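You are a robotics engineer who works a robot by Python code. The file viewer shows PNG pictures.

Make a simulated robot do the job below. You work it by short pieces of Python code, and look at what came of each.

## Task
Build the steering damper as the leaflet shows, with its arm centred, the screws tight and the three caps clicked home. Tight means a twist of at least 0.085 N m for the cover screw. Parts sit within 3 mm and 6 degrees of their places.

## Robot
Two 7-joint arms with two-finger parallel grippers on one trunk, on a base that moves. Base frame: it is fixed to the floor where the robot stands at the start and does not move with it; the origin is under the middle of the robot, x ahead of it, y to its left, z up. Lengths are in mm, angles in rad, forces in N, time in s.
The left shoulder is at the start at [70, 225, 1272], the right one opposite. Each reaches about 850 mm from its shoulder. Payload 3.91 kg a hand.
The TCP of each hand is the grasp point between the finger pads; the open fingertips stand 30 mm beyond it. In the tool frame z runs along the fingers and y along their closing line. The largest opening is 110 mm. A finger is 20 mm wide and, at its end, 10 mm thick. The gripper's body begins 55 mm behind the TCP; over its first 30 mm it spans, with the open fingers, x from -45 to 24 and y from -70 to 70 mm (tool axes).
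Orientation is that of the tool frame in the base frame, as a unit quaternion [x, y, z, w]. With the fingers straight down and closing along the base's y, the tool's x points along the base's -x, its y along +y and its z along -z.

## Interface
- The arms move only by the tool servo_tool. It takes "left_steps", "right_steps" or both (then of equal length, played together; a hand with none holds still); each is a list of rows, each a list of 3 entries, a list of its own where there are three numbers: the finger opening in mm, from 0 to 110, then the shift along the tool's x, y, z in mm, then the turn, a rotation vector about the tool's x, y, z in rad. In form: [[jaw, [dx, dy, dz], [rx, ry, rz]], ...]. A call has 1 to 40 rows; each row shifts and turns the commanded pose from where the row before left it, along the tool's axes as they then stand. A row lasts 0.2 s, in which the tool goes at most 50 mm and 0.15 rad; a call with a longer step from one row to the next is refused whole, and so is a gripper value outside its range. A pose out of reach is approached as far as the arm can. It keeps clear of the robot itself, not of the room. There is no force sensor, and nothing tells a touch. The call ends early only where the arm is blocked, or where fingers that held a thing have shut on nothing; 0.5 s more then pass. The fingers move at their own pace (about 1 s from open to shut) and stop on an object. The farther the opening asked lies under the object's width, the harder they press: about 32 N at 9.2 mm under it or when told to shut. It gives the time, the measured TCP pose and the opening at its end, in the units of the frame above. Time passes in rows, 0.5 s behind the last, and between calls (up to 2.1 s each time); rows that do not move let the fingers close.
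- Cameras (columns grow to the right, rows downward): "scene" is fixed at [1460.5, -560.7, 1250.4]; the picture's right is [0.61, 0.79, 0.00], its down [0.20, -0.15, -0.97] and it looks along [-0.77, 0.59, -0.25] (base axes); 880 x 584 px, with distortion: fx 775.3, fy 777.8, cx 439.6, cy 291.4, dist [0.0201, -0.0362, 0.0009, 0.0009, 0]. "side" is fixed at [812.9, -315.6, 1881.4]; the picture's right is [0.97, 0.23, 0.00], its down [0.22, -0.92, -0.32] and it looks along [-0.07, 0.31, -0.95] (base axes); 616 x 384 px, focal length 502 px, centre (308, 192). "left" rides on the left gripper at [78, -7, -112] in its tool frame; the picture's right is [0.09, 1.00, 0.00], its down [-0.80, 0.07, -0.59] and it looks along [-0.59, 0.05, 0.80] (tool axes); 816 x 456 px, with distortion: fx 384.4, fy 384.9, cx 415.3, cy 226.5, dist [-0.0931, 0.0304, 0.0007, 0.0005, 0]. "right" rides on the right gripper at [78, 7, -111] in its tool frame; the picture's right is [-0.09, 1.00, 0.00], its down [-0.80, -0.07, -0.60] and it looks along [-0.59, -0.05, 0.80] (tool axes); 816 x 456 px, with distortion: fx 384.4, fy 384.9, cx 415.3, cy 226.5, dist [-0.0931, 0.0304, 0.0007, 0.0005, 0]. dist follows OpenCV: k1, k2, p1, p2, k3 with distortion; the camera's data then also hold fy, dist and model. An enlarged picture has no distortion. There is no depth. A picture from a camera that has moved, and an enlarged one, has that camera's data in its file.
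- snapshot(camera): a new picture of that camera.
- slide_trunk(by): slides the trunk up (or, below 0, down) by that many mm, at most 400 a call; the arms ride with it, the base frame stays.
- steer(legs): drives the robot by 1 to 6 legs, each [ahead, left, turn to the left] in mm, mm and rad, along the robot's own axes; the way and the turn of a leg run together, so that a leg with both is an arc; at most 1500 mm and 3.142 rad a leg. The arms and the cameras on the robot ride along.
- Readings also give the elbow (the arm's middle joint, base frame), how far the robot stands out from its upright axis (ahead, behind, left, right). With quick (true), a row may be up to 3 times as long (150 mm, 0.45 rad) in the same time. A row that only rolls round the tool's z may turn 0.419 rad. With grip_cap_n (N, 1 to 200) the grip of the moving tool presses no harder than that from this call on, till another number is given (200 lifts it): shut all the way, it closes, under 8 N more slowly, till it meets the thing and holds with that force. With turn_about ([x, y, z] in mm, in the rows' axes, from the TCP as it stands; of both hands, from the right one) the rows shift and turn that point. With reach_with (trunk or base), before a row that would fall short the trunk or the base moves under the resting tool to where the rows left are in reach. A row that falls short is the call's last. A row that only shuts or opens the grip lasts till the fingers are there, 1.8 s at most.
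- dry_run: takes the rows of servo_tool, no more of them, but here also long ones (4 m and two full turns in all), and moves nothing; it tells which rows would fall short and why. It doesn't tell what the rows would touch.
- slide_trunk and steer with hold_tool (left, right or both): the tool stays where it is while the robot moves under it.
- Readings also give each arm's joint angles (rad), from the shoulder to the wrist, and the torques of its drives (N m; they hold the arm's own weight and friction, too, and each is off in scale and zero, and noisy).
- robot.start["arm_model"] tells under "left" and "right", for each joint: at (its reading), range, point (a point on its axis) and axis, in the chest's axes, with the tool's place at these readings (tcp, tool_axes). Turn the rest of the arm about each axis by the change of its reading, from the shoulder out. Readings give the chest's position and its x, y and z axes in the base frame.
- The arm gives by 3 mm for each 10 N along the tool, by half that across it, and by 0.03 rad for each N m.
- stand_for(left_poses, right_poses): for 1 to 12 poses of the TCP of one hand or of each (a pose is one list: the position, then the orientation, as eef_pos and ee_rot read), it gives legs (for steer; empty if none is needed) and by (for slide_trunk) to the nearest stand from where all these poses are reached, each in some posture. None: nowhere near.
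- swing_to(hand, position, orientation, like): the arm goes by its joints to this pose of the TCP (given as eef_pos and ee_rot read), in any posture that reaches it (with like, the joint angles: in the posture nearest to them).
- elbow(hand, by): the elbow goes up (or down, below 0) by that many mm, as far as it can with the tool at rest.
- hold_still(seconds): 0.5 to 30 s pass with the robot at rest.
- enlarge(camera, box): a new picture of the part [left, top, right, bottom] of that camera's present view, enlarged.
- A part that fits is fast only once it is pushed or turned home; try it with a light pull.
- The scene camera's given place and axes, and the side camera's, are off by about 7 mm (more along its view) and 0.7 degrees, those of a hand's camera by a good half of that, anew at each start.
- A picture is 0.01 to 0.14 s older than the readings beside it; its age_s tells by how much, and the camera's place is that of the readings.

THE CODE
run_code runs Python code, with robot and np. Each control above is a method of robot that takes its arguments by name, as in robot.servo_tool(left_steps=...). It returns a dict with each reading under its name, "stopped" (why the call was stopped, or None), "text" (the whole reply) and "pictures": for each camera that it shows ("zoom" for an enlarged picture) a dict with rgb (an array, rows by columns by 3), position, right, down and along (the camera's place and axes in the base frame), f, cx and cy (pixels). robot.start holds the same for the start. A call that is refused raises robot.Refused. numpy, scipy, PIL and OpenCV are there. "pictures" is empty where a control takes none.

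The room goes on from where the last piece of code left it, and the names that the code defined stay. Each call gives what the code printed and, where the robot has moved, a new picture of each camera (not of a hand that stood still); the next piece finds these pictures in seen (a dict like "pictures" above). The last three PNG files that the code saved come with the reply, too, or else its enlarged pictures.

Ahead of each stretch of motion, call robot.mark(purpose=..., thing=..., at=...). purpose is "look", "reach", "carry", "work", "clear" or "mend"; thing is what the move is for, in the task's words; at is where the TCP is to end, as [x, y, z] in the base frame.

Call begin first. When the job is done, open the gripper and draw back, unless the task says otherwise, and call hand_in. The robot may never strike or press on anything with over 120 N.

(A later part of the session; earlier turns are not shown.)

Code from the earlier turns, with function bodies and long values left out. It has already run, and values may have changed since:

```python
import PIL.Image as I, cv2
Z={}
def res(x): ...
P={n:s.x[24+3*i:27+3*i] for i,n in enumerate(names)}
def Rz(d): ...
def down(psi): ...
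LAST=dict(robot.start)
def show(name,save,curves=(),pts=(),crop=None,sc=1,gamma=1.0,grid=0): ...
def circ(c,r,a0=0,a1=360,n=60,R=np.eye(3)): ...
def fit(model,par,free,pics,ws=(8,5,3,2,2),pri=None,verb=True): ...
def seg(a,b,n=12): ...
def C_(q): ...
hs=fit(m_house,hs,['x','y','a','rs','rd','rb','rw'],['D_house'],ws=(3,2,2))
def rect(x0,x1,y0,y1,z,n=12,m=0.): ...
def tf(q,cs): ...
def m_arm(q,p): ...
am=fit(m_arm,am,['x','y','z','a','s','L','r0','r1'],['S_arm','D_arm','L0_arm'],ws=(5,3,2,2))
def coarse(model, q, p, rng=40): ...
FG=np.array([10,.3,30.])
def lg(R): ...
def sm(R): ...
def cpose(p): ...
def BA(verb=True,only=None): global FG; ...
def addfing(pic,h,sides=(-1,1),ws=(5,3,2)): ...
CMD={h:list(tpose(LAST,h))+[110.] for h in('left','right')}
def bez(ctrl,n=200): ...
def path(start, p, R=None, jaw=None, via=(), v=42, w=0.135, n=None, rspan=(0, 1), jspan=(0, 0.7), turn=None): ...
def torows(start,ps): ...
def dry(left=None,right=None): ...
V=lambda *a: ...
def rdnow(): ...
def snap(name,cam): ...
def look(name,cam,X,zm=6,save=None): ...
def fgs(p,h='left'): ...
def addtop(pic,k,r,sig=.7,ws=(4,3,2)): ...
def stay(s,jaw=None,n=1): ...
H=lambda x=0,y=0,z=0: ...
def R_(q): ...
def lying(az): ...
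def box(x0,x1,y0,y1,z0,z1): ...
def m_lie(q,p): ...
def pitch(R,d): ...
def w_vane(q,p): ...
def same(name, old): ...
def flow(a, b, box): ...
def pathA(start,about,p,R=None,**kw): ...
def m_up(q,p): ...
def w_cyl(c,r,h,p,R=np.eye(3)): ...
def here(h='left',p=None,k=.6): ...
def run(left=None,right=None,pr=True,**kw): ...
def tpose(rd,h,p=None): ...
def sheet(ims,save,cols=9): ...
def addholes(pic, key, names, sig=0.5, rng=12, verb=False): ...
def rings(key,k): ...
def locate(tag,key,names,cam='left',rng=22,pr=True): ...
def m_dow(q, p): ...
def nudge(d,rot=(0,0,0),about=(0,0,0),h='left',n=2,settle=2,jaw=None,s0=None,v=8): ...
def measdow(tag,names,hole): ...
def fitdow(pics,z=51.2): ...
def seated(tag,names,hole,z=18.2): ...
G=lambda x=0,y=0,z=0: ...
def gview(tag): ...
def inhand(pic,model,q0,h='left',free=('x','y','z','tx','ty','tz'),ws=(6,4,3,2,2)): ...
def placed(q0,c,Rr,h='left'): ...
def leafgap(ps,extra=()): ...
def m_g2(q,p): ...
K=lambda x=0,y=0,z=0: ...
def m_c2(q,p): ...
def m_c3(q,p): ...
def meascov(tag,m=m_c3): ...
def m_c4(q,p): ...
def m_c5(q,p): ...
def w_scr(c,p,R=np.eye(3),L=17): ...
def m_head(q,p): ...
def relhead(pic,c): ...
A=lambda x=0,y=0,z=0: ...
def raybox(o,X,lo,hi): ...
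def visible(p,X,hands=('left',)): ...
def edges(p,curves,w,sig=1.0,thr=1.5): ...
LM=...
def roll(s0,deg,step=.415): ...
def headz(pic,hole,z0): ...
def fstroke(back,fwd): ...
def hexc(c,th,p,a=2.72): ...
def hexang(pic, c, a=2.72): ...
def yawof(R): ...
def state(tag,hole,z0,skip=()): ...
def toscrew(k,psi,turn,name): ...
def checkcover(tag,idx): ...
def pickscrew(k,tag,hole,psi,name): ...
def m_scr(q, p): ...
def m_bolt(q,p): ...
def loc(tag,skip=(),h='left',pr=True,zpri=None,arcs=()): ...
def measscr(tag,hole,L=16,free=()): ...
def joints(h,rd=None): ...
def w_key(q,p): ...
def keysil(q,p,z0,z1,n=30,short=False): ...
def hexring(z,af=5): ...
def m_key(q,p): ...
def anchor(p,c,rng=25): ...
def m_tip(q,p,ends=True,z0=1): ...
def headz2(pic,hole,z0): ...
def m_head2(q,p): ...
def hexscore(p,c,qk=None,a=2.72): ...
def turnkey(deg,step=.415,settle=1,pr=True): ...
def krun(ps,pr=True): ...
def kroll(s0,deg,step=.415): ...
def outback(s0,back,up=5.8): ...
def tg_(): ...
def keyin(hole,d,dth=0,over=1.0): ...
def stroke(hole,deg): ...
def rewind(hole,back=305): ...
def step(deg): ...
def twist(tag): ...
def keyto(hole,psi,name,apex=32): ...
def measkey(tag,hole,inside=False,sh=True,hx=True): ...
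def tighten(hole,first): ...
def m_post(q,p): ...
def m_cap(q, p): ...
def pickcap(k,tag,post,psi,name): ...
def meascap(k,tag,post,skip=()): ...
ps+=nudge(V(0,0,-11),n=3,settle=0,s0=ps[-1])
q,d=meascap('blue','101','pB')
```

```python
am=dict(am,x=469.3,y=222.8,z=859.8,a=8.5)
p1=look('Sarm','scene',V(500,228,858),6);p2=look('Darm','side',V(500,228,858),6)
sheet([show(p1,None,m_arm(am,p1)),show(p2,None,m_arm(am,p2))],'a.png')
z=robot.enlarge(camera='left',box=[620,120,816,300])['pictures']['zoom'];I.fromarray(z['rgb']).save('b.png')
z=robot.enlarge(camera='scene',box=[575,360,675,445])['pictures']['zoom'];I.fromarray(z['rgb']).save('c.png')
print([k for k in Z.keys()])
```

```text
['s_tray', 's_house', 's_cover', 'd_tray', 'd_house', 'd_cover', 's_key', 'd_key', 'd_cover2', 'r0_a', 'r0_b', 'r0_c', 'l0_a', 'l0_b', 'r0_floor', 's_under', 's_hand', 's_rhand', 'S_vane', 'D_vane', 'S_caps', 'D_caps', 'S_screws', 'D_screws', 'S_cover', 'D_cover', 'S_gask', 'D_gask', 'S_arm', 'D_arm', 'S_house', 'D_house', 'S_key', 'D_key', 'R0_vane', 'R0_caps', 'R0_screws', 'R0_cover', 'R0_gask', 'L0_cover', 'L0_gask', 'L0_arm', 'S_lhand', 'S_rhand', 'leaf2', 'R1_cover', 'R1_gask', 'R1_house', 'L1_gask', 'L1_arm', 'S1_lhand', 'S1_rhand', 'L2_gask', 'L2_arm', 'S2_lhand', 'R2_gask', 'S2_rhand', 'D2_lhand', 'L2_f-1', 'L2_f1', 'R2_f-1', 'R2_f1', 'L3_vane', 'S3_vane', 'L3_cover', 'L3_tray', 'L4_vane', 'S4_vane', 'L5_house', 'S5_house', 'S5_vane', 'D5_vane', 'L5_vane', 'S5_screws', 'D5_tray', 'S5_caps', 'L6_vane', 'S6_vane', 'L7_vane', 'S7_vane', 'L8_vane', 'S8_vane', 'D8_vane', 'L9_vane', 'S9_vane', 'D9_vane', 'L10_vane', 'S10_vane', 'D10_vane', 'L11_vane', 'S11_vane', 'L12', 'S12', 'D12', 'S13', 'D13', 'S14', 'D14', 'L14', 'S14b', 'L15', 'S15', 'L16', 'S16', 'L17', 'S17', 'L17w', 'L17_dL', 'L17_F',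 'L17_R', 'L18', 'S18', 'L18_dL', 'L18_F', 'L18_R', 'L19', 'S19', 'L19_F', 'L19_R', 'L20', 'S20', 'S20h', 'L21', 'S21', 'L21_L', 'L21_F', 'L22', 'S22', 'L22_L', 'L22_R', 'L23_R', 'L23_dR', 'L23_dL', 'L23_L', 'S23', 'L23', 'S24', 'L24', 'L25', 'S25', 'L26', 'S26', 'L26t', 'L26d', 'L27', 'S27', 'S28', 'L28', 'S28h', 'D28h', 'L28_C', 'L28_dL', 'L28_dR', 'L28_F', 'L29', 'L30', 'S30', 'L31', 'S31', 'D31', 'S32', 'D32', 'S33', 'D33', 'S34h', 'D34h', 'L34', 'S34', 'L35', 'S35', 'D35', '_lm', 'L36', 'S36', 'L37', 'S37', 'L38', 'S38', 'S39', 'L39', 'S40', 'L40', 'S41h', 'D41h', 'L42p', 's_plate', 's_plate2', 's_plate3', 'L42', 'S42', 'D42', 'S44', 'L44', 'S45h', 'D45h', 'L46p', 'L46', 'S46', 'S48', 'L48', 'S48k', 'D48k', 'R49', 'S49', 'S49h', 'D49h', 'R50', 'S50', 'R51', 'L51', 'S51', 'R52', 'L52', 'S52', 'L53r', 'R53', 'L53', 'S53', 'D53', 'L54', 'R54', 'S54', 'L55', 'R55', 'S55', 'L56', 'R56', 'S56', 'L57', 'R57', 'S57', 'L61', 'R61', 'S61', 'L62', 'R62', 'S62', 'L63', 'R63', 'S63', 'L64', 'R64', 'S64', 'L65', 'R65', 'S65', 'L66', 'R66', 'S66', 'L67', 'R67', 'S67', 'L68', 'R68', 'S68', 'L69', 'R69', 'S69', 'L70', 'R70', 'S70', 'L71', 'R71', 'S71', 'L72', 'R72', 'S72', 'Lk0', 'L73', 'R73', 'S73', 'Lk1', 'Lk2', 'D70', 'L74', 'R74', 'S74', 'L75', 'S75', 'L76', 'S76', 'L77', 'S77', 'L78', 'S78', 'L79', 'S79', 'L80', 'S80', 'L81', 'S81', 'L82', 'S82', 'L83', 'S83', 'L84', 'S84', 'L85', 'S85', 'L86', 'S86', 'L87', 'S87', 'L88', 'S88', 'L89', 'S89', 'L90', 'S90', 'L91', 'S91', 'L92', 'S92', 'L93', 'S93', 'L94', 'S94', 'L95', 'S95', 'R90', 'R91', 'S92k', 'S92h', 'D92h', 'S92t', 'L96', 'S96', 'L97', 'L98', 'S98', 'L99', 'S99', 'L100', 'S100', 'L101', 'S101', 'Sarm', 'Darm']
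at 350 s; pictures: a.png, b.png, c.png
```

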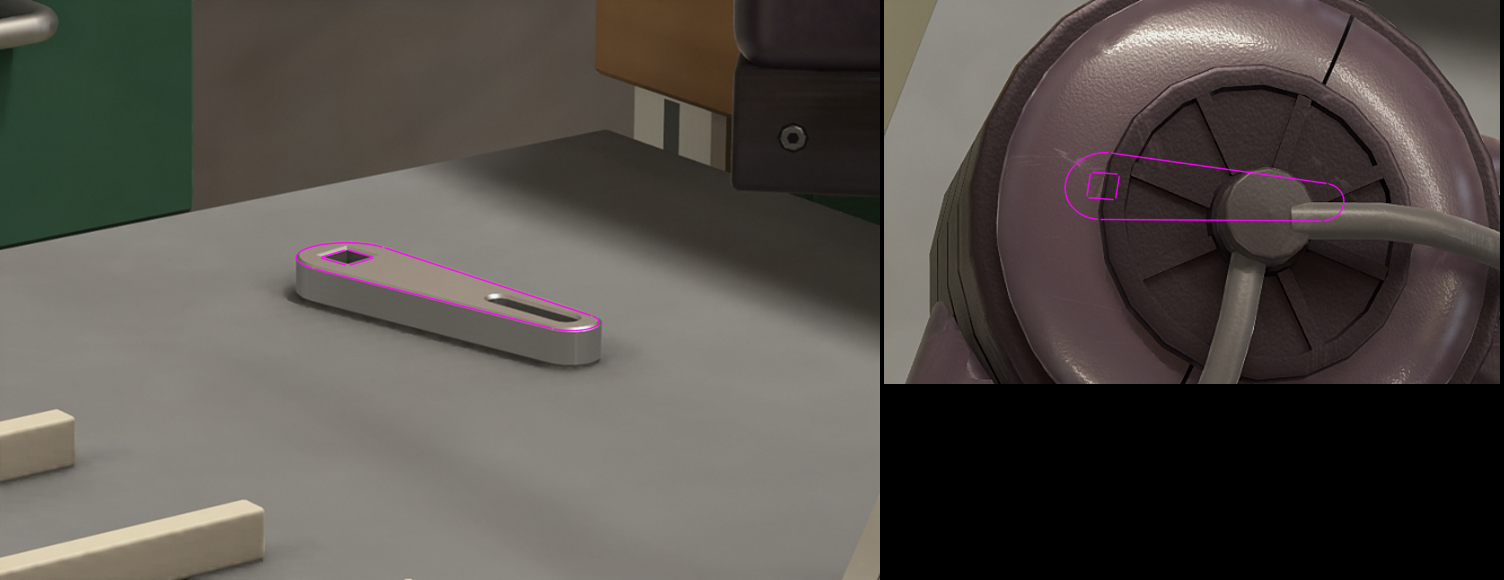

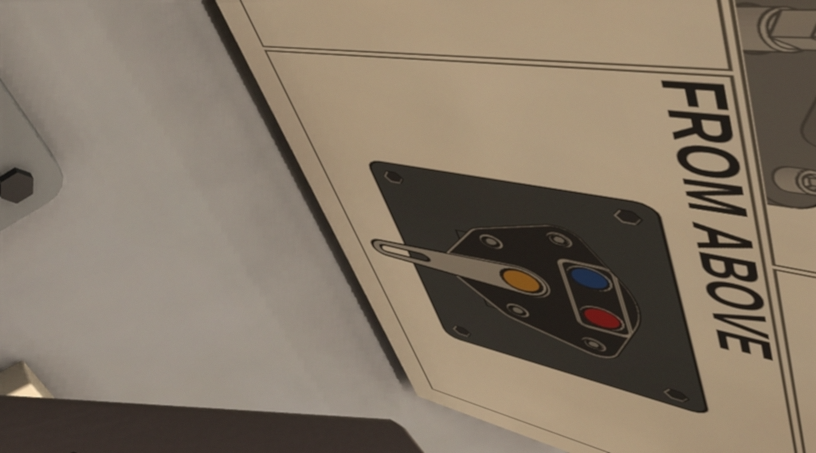

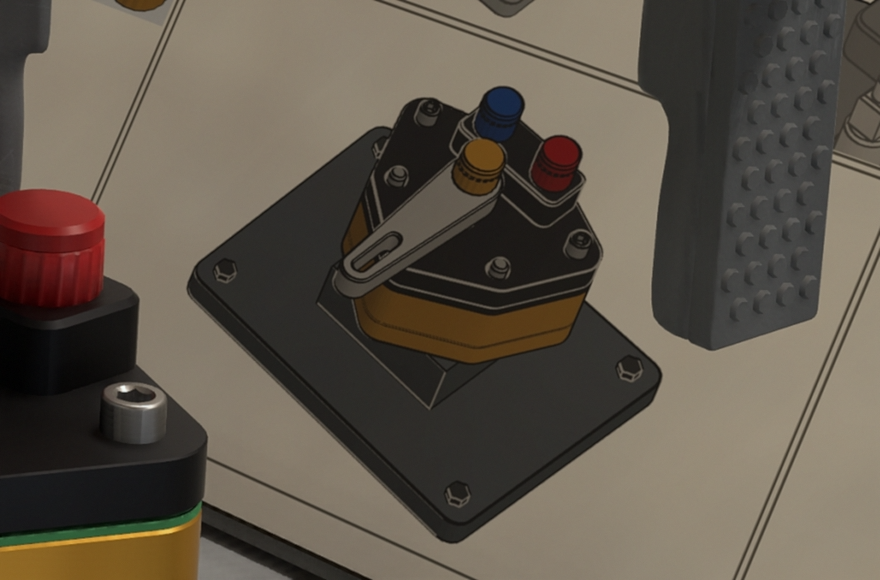

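```python
am=fit(m_arm,am,['x','y','a'],['Sarm','D_arm'],ws=(3,2,2))
am2=fit(m_arm,am,['x','y','z','a','L','r0','r1'],['Sarm','D_arm','L1_arm','L2_arm'],ws=(5,3,2,2))
sheet([show(k,None,m_arm(am2,Z[k])) for k in ['Sarm','D_arm','L1_arm','L2_arm']],'a.png',2)
g=C_(am2)+Rz(am2['a'])@V(30,0,0);g[2]=882
s0=[CMD['left'][0],CMD['left'][1],25]
ps=[(s0[0]+V(0,0,50),s0[1],25),(g+V(0,0,60),down(am2['a']),45),(g+V(0,0,18),down(am2['a']),45),(g,down(am2['a']),45),(g+V(0,0,50),down(am2['a']),45),(H(0,-30,0)+V(0,0,90),down(-91.5),45),(H(0,-30,0)+V(0,0,52),down(-91.5),45)]
dry(ps); print(g); print(LAST['text'])
```

```text
{'x': 469.31, 'y': 222.76, 'a': 7.96} med 0.46 n 291 / 304
{'x': 469.27, 'y': 222.7, 'z': 859.7, 'a': 8.49, 'L': 74.16, 'r0': 12.92, 'r1': 7.96} med 0.24 n 598 / 608
dry 7 every row is in reach
[498.94 227.12 882.  ]
t: 349.5
left_eef_pos: [913.2, 25.6, 965.0]
left_ee_rot: [0.386, 0.922, 0.0, 0.0]
left_gripper_width: 16.8
left_joint angles: [1.791, -0.098, -1.96, 1.475, -1.178, 0.251, 0.784]
left_joint torques: [14.11, 3.86, 7.07, -1.91, -0.09, 0.08, 0.2]
left_elbow: [647.5, -43.8, 1329.6]
right_eef_pos: [1152.3, -39.9, 1027.8]
right_ee_rot: [0.73, 0.684, -0.002, -0.001]
right_gripper_width: 60.0
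right_joint angles: [2.335, 1.332, -2.323, 2.22, -1.464, 0.129, -0.672]
right_joint torques: [9.33, -4.66, 5.95, -0.29, -0.14, 0.02, 0.0]
right_elbow: [1338.7, -262.6, 1320.0]
left joints allow a turn about the tool's z of: [2.443, -2.269]
trunk travel left (down, up): [-767.0, 173.0]
robot x, y, heading: [826.2, -400.8, 1.577]
stands out: [505.0, 265.0, 282.0, 590.0]
chest position: [828.1, -397.8, 1271.6]
chest axes: [[-0.0036, 1.0, -0.0041], [-1.0, -0.0036, 0.0022], [0.0022, 0.0041, 1.0]]
at 350 s; pictures: scene, side, a.png
```

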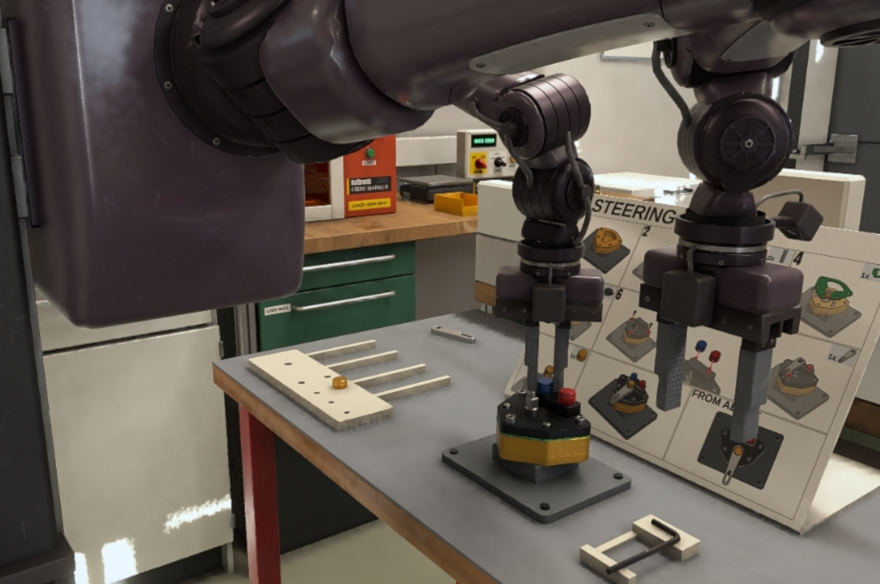

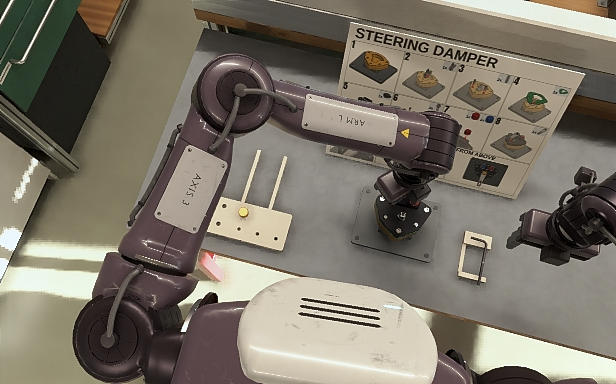

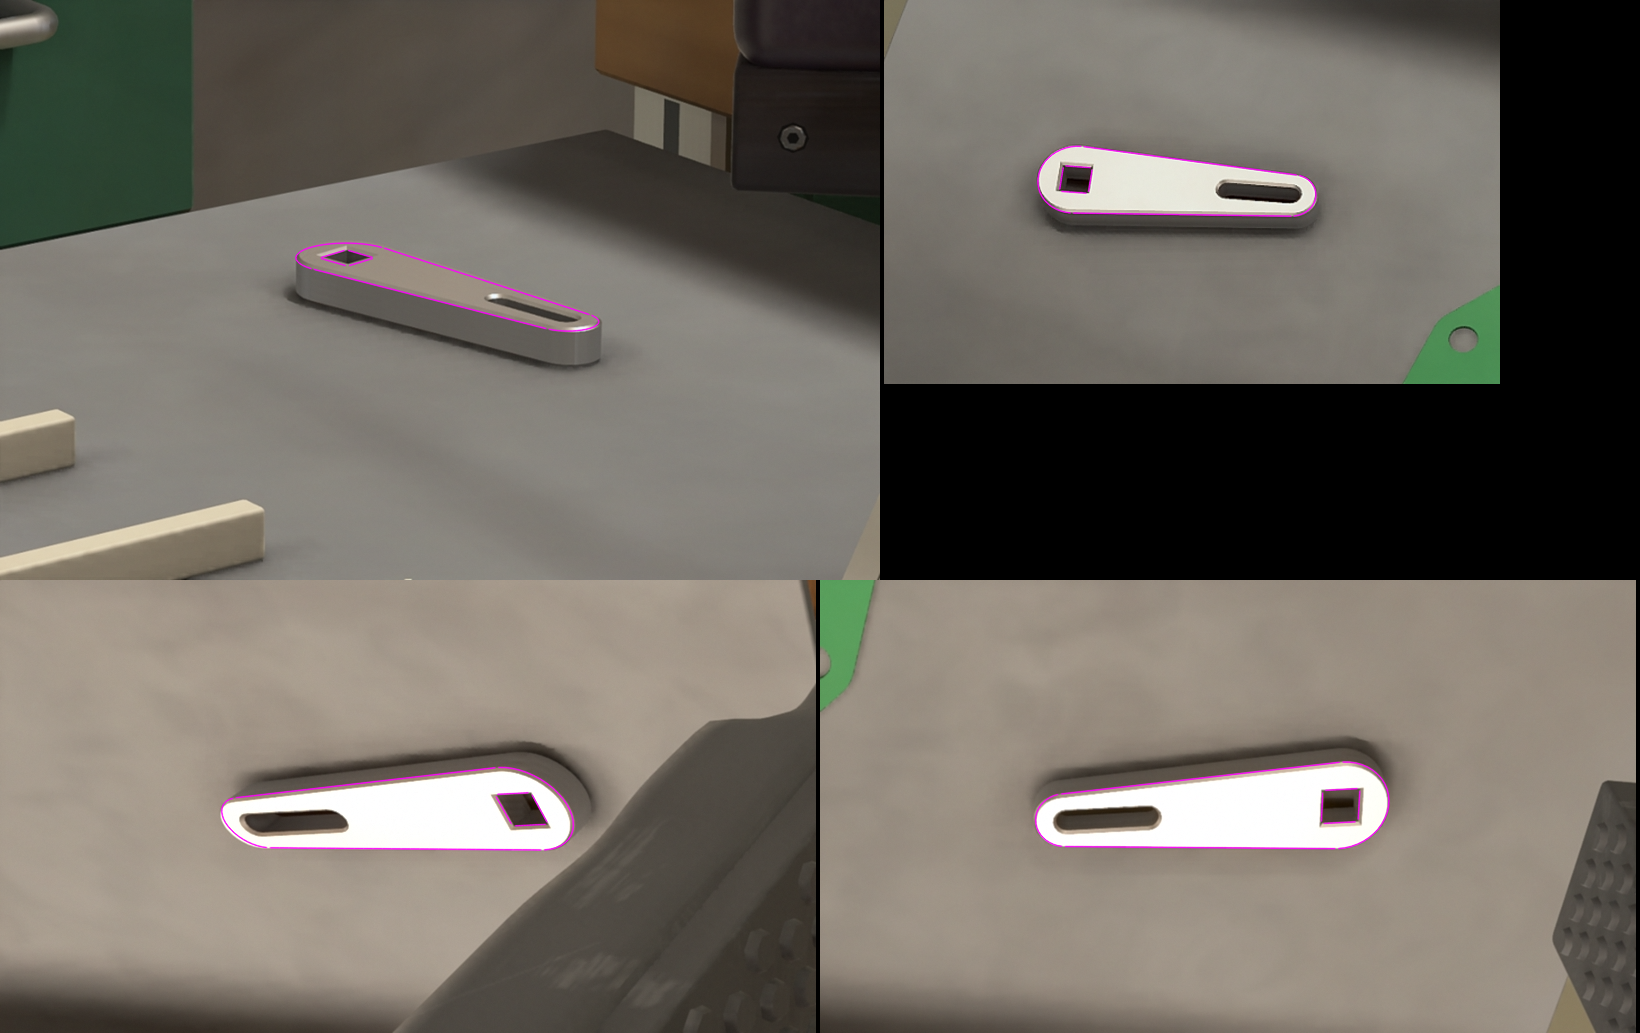

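```python
am=am2;g=C_(am)+Rz(am['a'])@V(32,0,0);g[2]=882
s0=[CMD['left'][0],CMD['left'][1],25];tg=g+V(0,0,18)
ps=path(s0,tg,down(am['a']),42,via=[s0[0]+V(0,0,35),s0[0]+V(0,0,55),s0[0]+V(-60,0,55),V(660,60,990),tg+V(15,-20,60),tg+V(0,0,30)],v=38,jspan=(.3,.7),rspan=(.2,.85));ps+=stay(ps[-1],n=2)
print(np.array([p[0] for p in ps]).round(0));gap=leafgap(ps);print(gap);t=dry(ps);print(FG)
assert gap>40 and 'every row' in t
robot.mark(purpose='clear',thing='blue cap',at=[float(x) for x in s0[0]+V(0,0,30)])
r=run(stay(CMD['left'],25),pr=False);print(r['left_gripper_width']);assert r['left_gripper_width']>23
robot.mark(purpose='reach',thing='arm',at=[float(x) for x in g])
r=run(ps);LM.pop('pB')
p=look('L102','left',C_(am)+Rz(am['a'])@V(28,0,0),2);q=fit(m_arm,coarse(m_arm,am,p,15),['x','y','a'],[p],ws=(3,2,2))
p2=look('S102','scene',g-V(0,0,12),6)
sheet([show(p,None,m_arm(q,p)+fgs(p)),show(p2,None,m_arm(am,p2)+fgs(p2))],'a.png')
```

```text
[[ 914.   27.  971.]
 [ 914.   27.  985.]
 [ 912.   27. 1007.]
 [ 886.   27. 1020.]
 [ 848.   30. 1018.]
 [ 811.   35. 1014.]
 [ 774.   42. 1008.]
 [ 738.   51. 1002.]
 [ 703.   63.  996.]
 [ 669.   79.  990.]
 [ 637.   98.  984.]
 [ 607.  121.  978.]
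 [ 579.  145.  972.]
 [ 552.  171.  964.]
 [ 528.  197.  953.]
 [ 509.  217.  937.]
 [ 502.  226.  918.]
 [ 501.  227.  905.]
 [ 501.  227.  900.]
 [ 501.  227.  900.]
 [ 501.  227.  900.]]
81
dry 21 every row is in reach
[ 9.85  1.07 29.93]
24.9
t 355.6 rows 21   chest z 1272.1
  left [501.29 227.26 899.46] err [ 0.37 -0.16 -0.54] mrad [-1.5  1.3 -6.1] w 41.9 
   q [1.587, 0.417, -2.227, 0.749, -1.101, 0.468, 0.581] tau [18.15, 0.66, 3.91, -3.55, -0.23, 0.07, 0.15]
{'x': np.float64(468.78), 'y': np.float64(221.5), 'a': 8.81} med 0.68 n 147 / 152
at 356 s; pictures: scene, left, side, a.png
```

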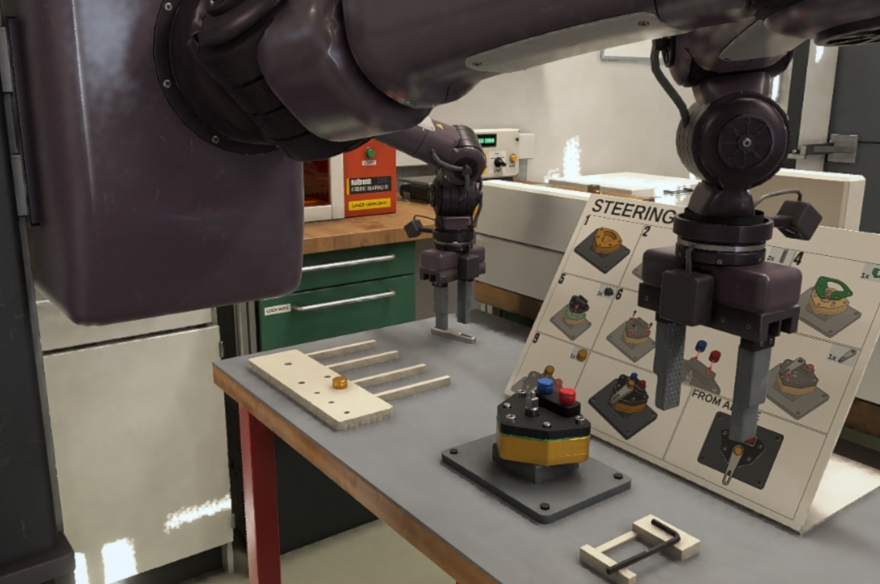

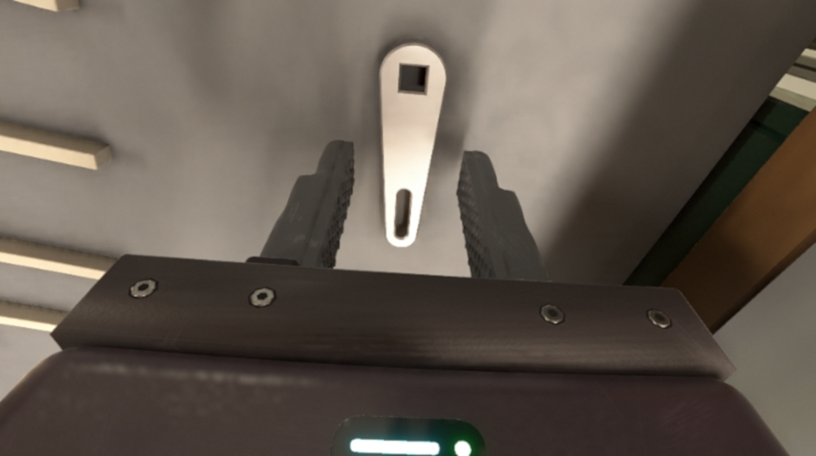

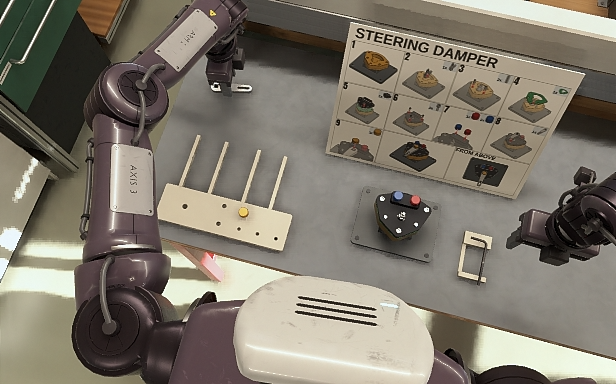

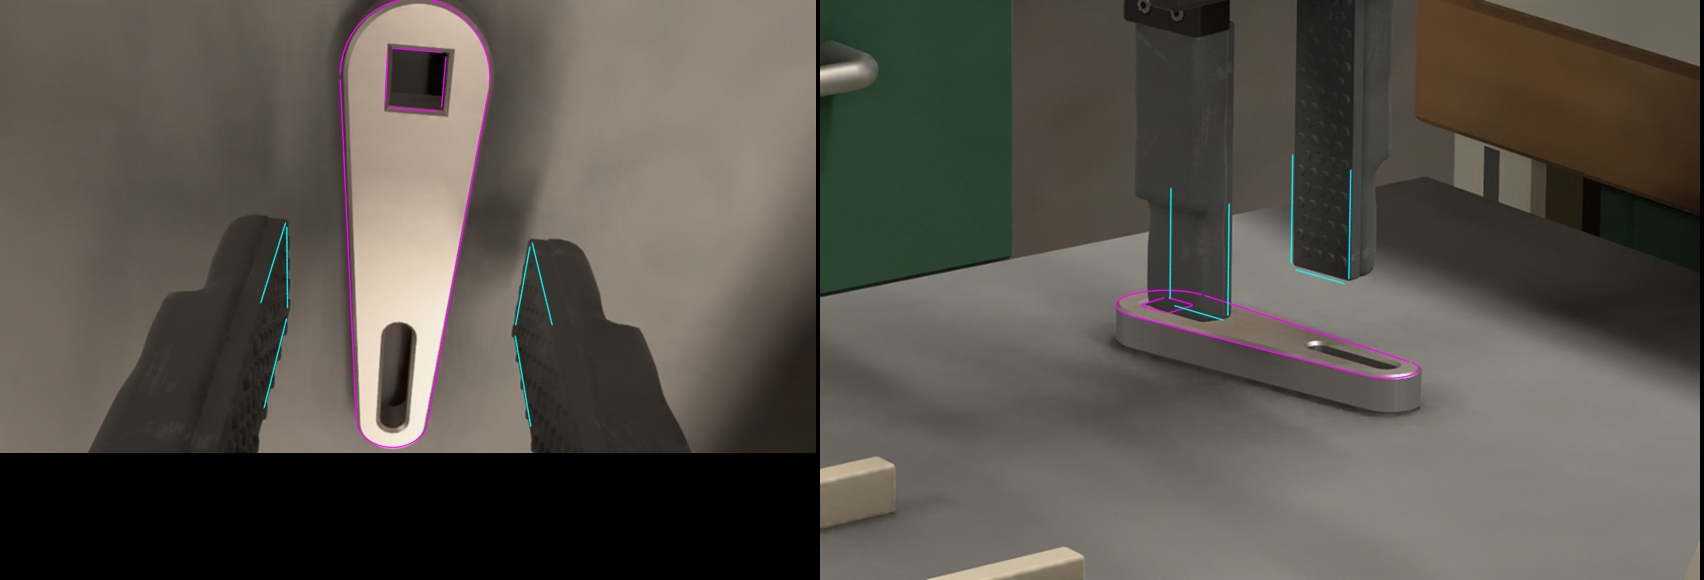

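```python
def m_arm2(q,p):
    s=q['s'];L=q['L'];r0=q['r0'];r1=q['r1'];al=np.arcsin((r0-r1)/L);n=np.array([np.sin(al),np.cos(al),0]);m=n*[1,-1,1];e=np.array([L,0,0]);w=q['w'];u0=q['u0'];u1=q['u1']
    return tf(q,rect(-s,s,-s,s,0,m=.7)+[circ((0,0,0),r0,90,270,36),circ(e,r1,-80,80,20),seg(r0*n,e+r1*n,30),seg(r0*m,e+r1*m,30),circ((u0,0,0),w,90,270,12),seg(V(u0,w,0),V(u1,w,0),10),seg(V(u0,-w,0),V(u1,-w,0),10)])
pa=look('L102a','left',C_(am),4);pb=look('L102b','left',C_(am)+Rz(am['a'])@V(60,0,0),4)
a3=dict(q,s=5.6,r0=12,r1=7,w=4,u0=50,u1=72,z=859.6)
a3=fit(m_arm2,a3,['u0'],[p],ws=(10,6))
a3=fit(m_arm2,a3,['x','y','a','s','r0','r1','L','w','u0'],[p],ws=(3,2,2))
a3=fit(m_arm2,a3,['x','y','a','s','r0','r1','L','w','u0'],[p,pa,pb],ws=(2,2))
a4=fit(m_arm2,dict(a3,tx=0,ty=0),['x','y','z','a','tx','ty'],[p,pa,pb],ws=(2,2))
sheet([show(pa,None,m_arm2(a3,pa)),show(pb,None,m_arm2(a3,pb))],'a.png')
show(p2,'b.png',fgs(p2)+m_arm2(dict(a3,x=am['x'],y=am['y'],a=am['a'],z=860.4),p2)+[(c,3) for c in m_arm(dict(am,z=850.4),p2)[4:]],crop=(280,200,620,430),sc=4,gamma=.7)
```

```text
{'u0': 52.7} med 2.5 n 186 / 196
{'x': np.float64(468.76), 'y': np.float64(222.14), 'a': 8.47, 's': 5.66, 'r0': 12.24, 'r1': 7.28, 'L': 75.13, 'w': 3.72, 'u0': 52.26} med 0.06 n 196 / 196
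{'x': np.float64(468.78), 'y': np.float64(222.17), 'a': 8.48, 's': 5.68, 'r0': 12.23, 'r1': 7.25, 'L': 75.18, 'w': 3.74, 'u0': 52.16} med 0.05 n 382 / 588
{'x': np.float64(468.78), 'y': np.float64(222.17), 'z': 859.58, 'a': 8.48, 'tx': -0.11, 'ty': -0.03} med 0.01 n 382 / 588
at 356 s; pictures: a.png, b.png
```

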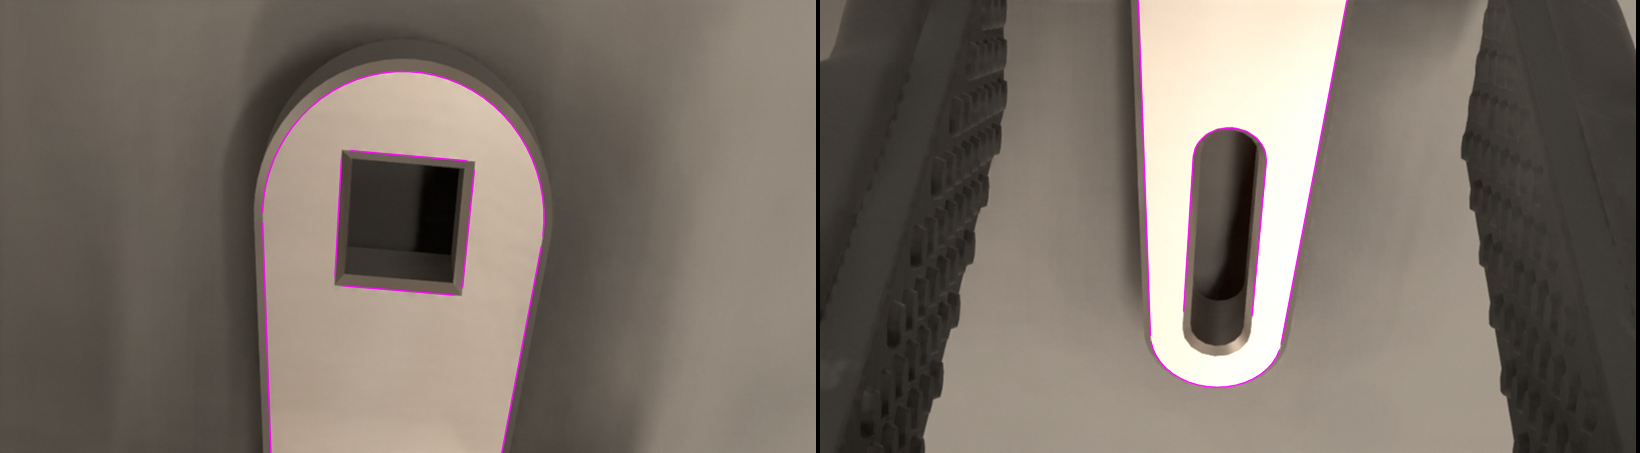

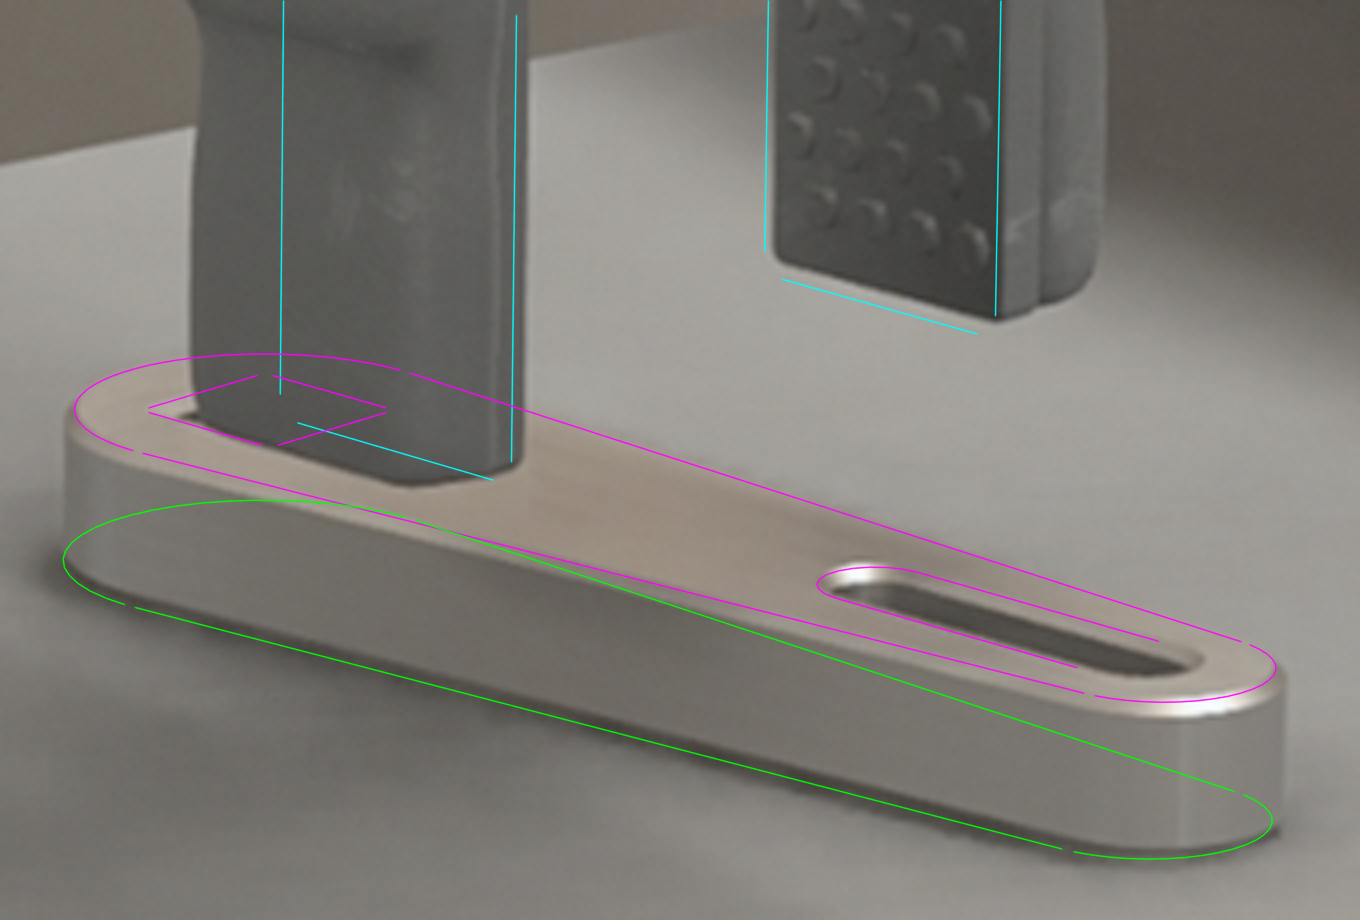

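```python
k=75/a3['L'];AM=dict(a3,**{n:a3[n]*k for n in ['s','r0','r1','L','w','u0']});AM['u1']=73
AM=fit(m_arm2,AM,['x','y','z','a'],[p,pa,pb],ws=(3,2,2))
t,R=tpose(LAST,'left');g=C_(AM)+Rz(AM['a'])@V(32,0,21.3);print(g-t,yawof(R))
here('left');robot.mark(purpose='reach',thing='arm',at=[float(x) for x in g])
ps=path(CMD['left'],g,down(AM['a']),34,v=8);ps+=stay(ps[-1]);ps+=stay(ps[-1],0);r=run(ps)
p=look('L103','left',C_(AM)+Rz(AM['a'])@V(22,0,0),1.6);c,Rr,q=inhand('L103',m_arm2,AM,ws=(4,3,2,2));print(c,Rr.round(3));show(p,'a.png',m_arm2(q,p))
```

```text
{'x': np.float64(468.69), 'y': np.float64(222.15), 'z': 859.95, 'a': 8.48} med 0.02 n 382 / 588
[ -0.95  -0.39 -18.21] 8.134076792257222
t 357.6 rows 5   chest z 1272.1
  left [500.88 227.83 881.91] err [0.54 0.96 0.66] mrad [-3.4  3.6  2.4] w 21.7 
   q [1.539, 0.394, -2.232, 0.696, -1.077, 0.475, 0.581] tau [17.63, 1.01, 3.61, -3.7, -0.15, 0.23, 0.09]
{'x': np.float64(469.29), 'y': np.float64(222.91), 'z': 861.2, 'tx': -0.19, 'ty': 0.16, 'tz': -0.09} med 0.1 n 196 / 196
[31.88 -0.07 20.84] [[-1. -0.  0.]
 [-0.  1.  0.]
 [-0.  0. -1.]]
at 358 s; pictures: scene, left, side, a.png
```

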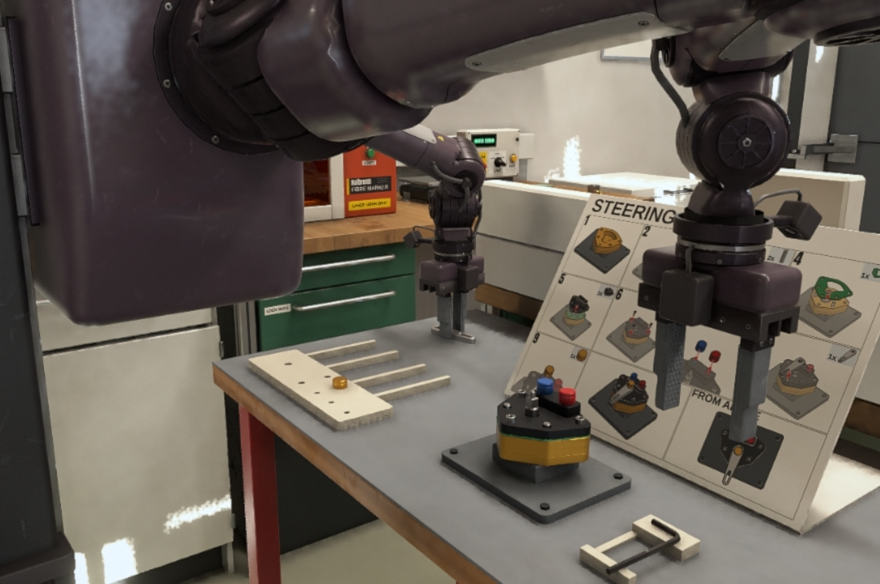

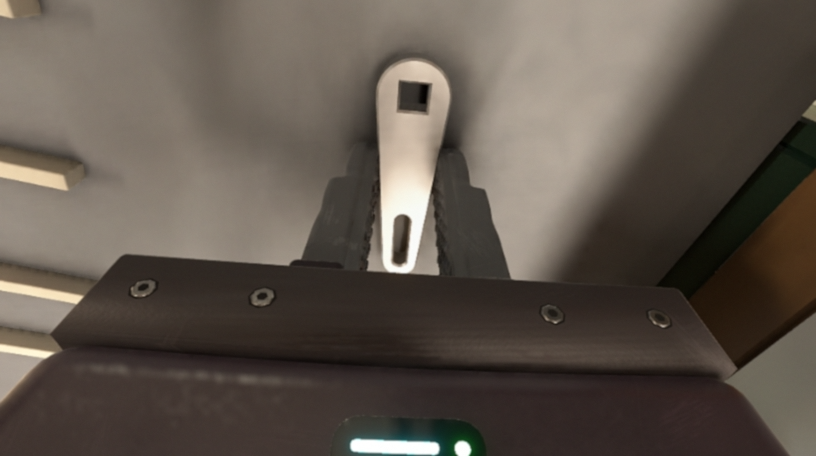

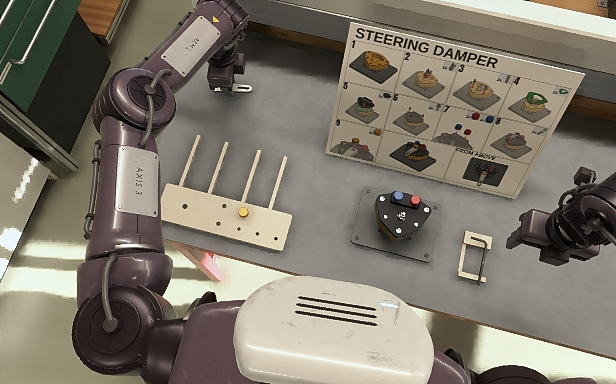

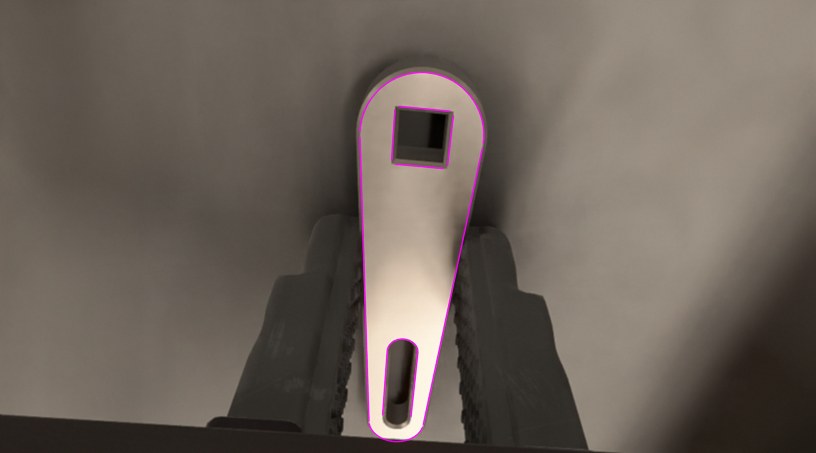

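```python
cA,RA=c,Rr
pS=look('S103h','scene',H(0,0,28),6);pD=look('D103h','side',H(0,0,28),6)
def w_sq(q,p):
    s=q['s'];z0=q['z0'];z1=q['z1']
    return tf(q,[seg(V(a*s,b*s,z0+1),V(a*s,b*s,z1-1),12) for a,b in[(-1,-1),(1,-1),(1,1)]]+[seg(V(-s*.8,-s,z1),V(s*.8,-s,z1),12),seg(V(s,-s*.8,z1),V(s,s*.8,z1),12),seg(V(-s*.8,-s,z0),V(s*.8,-s,z0),12),seg(V(s,-s*.8,z0),V(s,s*.8,z0),12)])
sq=dict(x=P['tip'][0],y=P['tip'][1],z=H()[2],a=hs['a'],s=4.5,z0=20,z1=29.5)
sq=fit(w_sq,sq,['x','a','s','z0','z1'],[pS],ws=(4,3,2))
sheet([show(pS,None,[],crop=(370,220,510,360),sc=5,gamma=.7),show(pS,None,w_sq(sq,pS)+[(circ(P['tip'],2),1)],crop=(370,220,510,360),sc=5,gamma=.7)],'a.png')
sheet([show(pD,None,[],crop=(268,152,348,232),sc=8,gamma=.9),show(pD,None,tf(sq,rect(-4.5,4.5,-4.5,4.5,29.5))+[(circ(P['tip'],2),1)],crop=(268,152,348,232),sc=8,gamma=.9)],'b.png');print(hs['a'],LM)
```

```text
{'x': np.float64(929.95), 'a': np.float64(-1.88), 's': 4.55, 'z0': 20.06, 'z1': 30.18} med 0.1 n 69 / 84
-1.5386000267076316 {'tdL': (array([899.37, -15.84, 923.22]), 3), 'tdR': (array([960.62, -17.09, 923.24]), 3), 'tip': (array([929.95,  -8.41, 946.33]), 2.05), 'sF': (array([929.45, -38.36, 925.6 ]), 5), 'bRL': (array([858.56,  51.68, 862.97]), 5.05), 'bRR': (array([1004.61,   47.75,  862.97]), 5.05), 'bFR': (array([1001.66,  -58.21,  862.97]), 5.05), 'bFL': (array([855.66, -54.29, 862.97]), 5.05), 'sR': (array([975.89,  16.48, 925.55]), 5), 'sL': (array([885.86,  18.76, 925.68]), 5)}
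at 358 s; pictures: a.png, b.png
```

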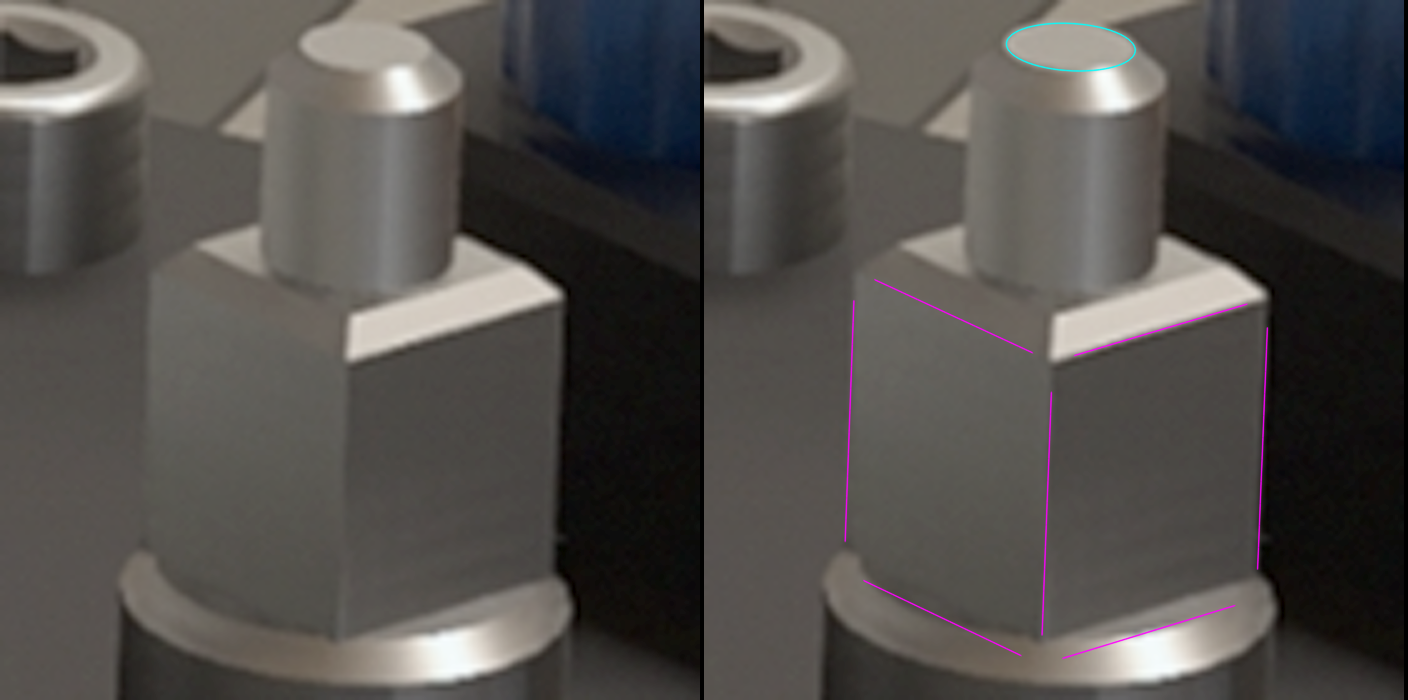

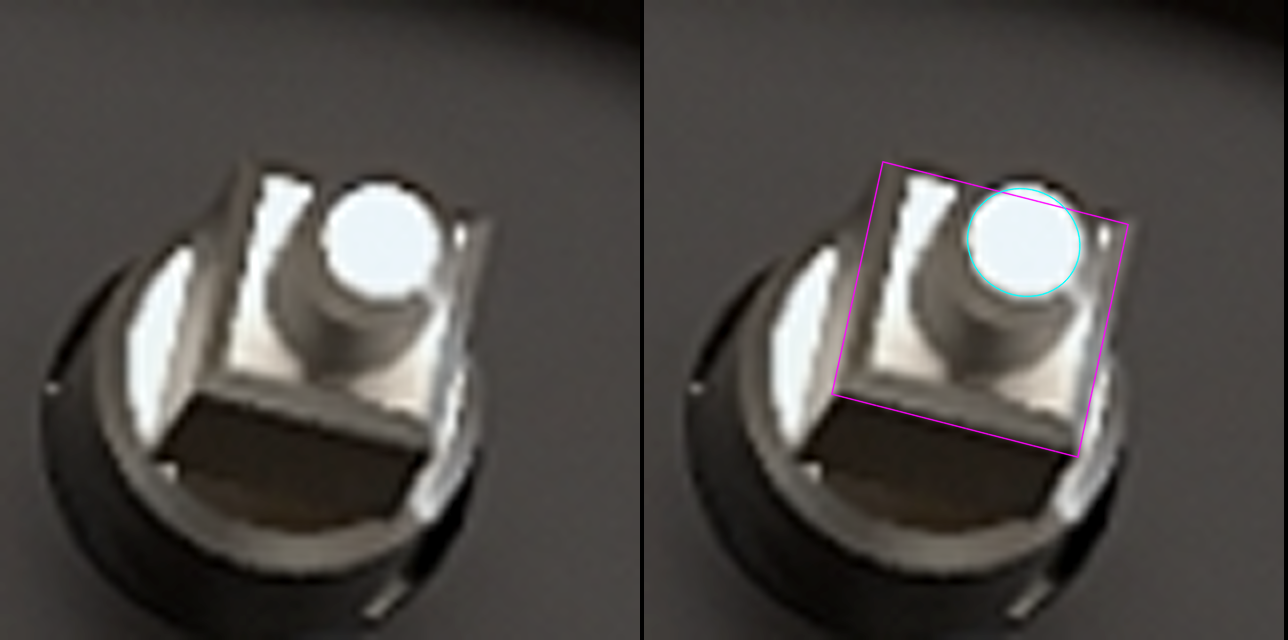

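```python
Rt=Rz(-91.7)@RA.T;ct=P['tip']+V(0,0,14);tg=ct-Rt@cA;print(tg,yawof(Rt))
s0=CMD['left']
ps=path(s0,tg,Rt,via=[s0[0]+V(0,0,30),s0[0]+V(15,-20,60),V(680,20,985),tg+V(-50,0,26),tg+V(0,0,20)],v=32,rspan=(.18,.85));ps+=stay(ps[-1],n=2)
print(np.array([p[0] for p in ps]).round(0));gap=leafgap(ps);print(gap);t=dry(ps);assert gap>40 and 'every row' in t
robot.mark(purpose='carry',thing='arm',at=[float(x) for x in tg-V(0,0,21)])
r=run(ps)
def measarm(tag,skip=('tip','sF')):
    global cA,RA
    loc(tag,skip=skip);q=placed(AM,cA,RA)
    p=look('L'+tag,'left',C_(q)+R_(q)@V(22,0,0),1.6);pa=look('La'+tag,'left',C_(q),4);pS=look('S'+tag,'scene',H(0,-25,30),6)
    q=fit(m_arm2,q,['x','y','z','tx','ty','tz'],[p,pa],ws=(4,3,2,2));t,R=tpose(LAST,'left');cA=R.T@(C_(q)-t);RA=R.T@R_(q);B=R_(q)
    b=C_(q)-10*B[:,2];yaw=np.degrees(np.arctan2(B[1,0],B[0,0]));d=b-V(*P['tip'][:2],H()[2])
    print('in tool',cA,'bottom - axis',d,'yaw',round(yaw,2),'tilt',(1000*B[:2,2]).round(0),'tcp-cmd',t-CMD['left'][0])
    bot=[(c-10*B[:,2],3) for c in m_arm(dict(q,r0=13,r1=8,s=4.87),pS)]
    sheet([show(pa,None,m_arm2(q,pa)+bot[:4]+[(circ(P['tip'],2),1)],gamma=.8),show(pS,None,m_arm2(q,pS)+bot+[(circ(P['tip'],2),1)],crop=(200,120,700,420),sc=1.6,gamma=.7)],'a.png');return q,d,yaw
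q,d,yaw=measarm('104')
```

```text
[929.2  -40.31 981.14] -91.47359307101645
[[ 500.  227.  884.]
 [ 501.  226.  894.]
 [ 504.  222.  909.]
 [ 514.  210.  924.]
 [ 530.  191.  936.]
 [ 550.  168.  946.]
 [ 571.  145.  953.]
 [ 592.  122.  960.]
 [ 614.  100.  966.]
 [ 637.   79.  972.]
 [ 662.   59.  977.]
 [ 687.   40.  982.]
 [ 714.   24.  986.]
 [ 742.    9.  990.]
 [ 771.   -4.  994.]
 [ 800.  -14.  997.]
 [ 831.  -23. 1000.]
 [ 862.  -31. 1002.]
 [ 890.  -36. 1002.]
 [ 911.  -39. 1000.]
 [ 925.  -40.  993.]
 [ 929.  -40.  984.]
 [ 929.  -40.  981.]
 [ 929.  -40.  981.]
 [ 929.  -40.  981.]]
90
dry 25 every row is in reach
t 363.5 rows 25   chest z 1272.5
  left [930.2  -38.58 981.09] err [ 1.    1.72 -0.05] mrad [ 0.5 -6.1  3.9] w 21.7 
   q [1.829, -0.119, -1.888, 1.66, -1.197, 0.218, 0.183] tau [12.57, 2.9, 6.51, -1.78, -0.12, 0.25, 0.12]
loc [-0.35  0.32  1.07] {'tdL': 8.1, 'tdR': 2.0, 'bFR': 1.5, 'bFL': 0.3, 'sR': 0.9}
{'x': np.float64(930.72), 'y': np.float64(-6.46), 'z': np.float64(961.08), 'tx': -0.1, 'ty': -0.18, 'tz': -0.1} med 0.22 n 270 / 392
in tool [31.77 -0.03 21.15] bottom - axis [ 0.86  1.95 42.86] yaw -91.71 tilt [-9.  1.] tcp-cmd [0.65 2.04 1.02]
at 363 s; pictures: scene, left, side, a.png
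```

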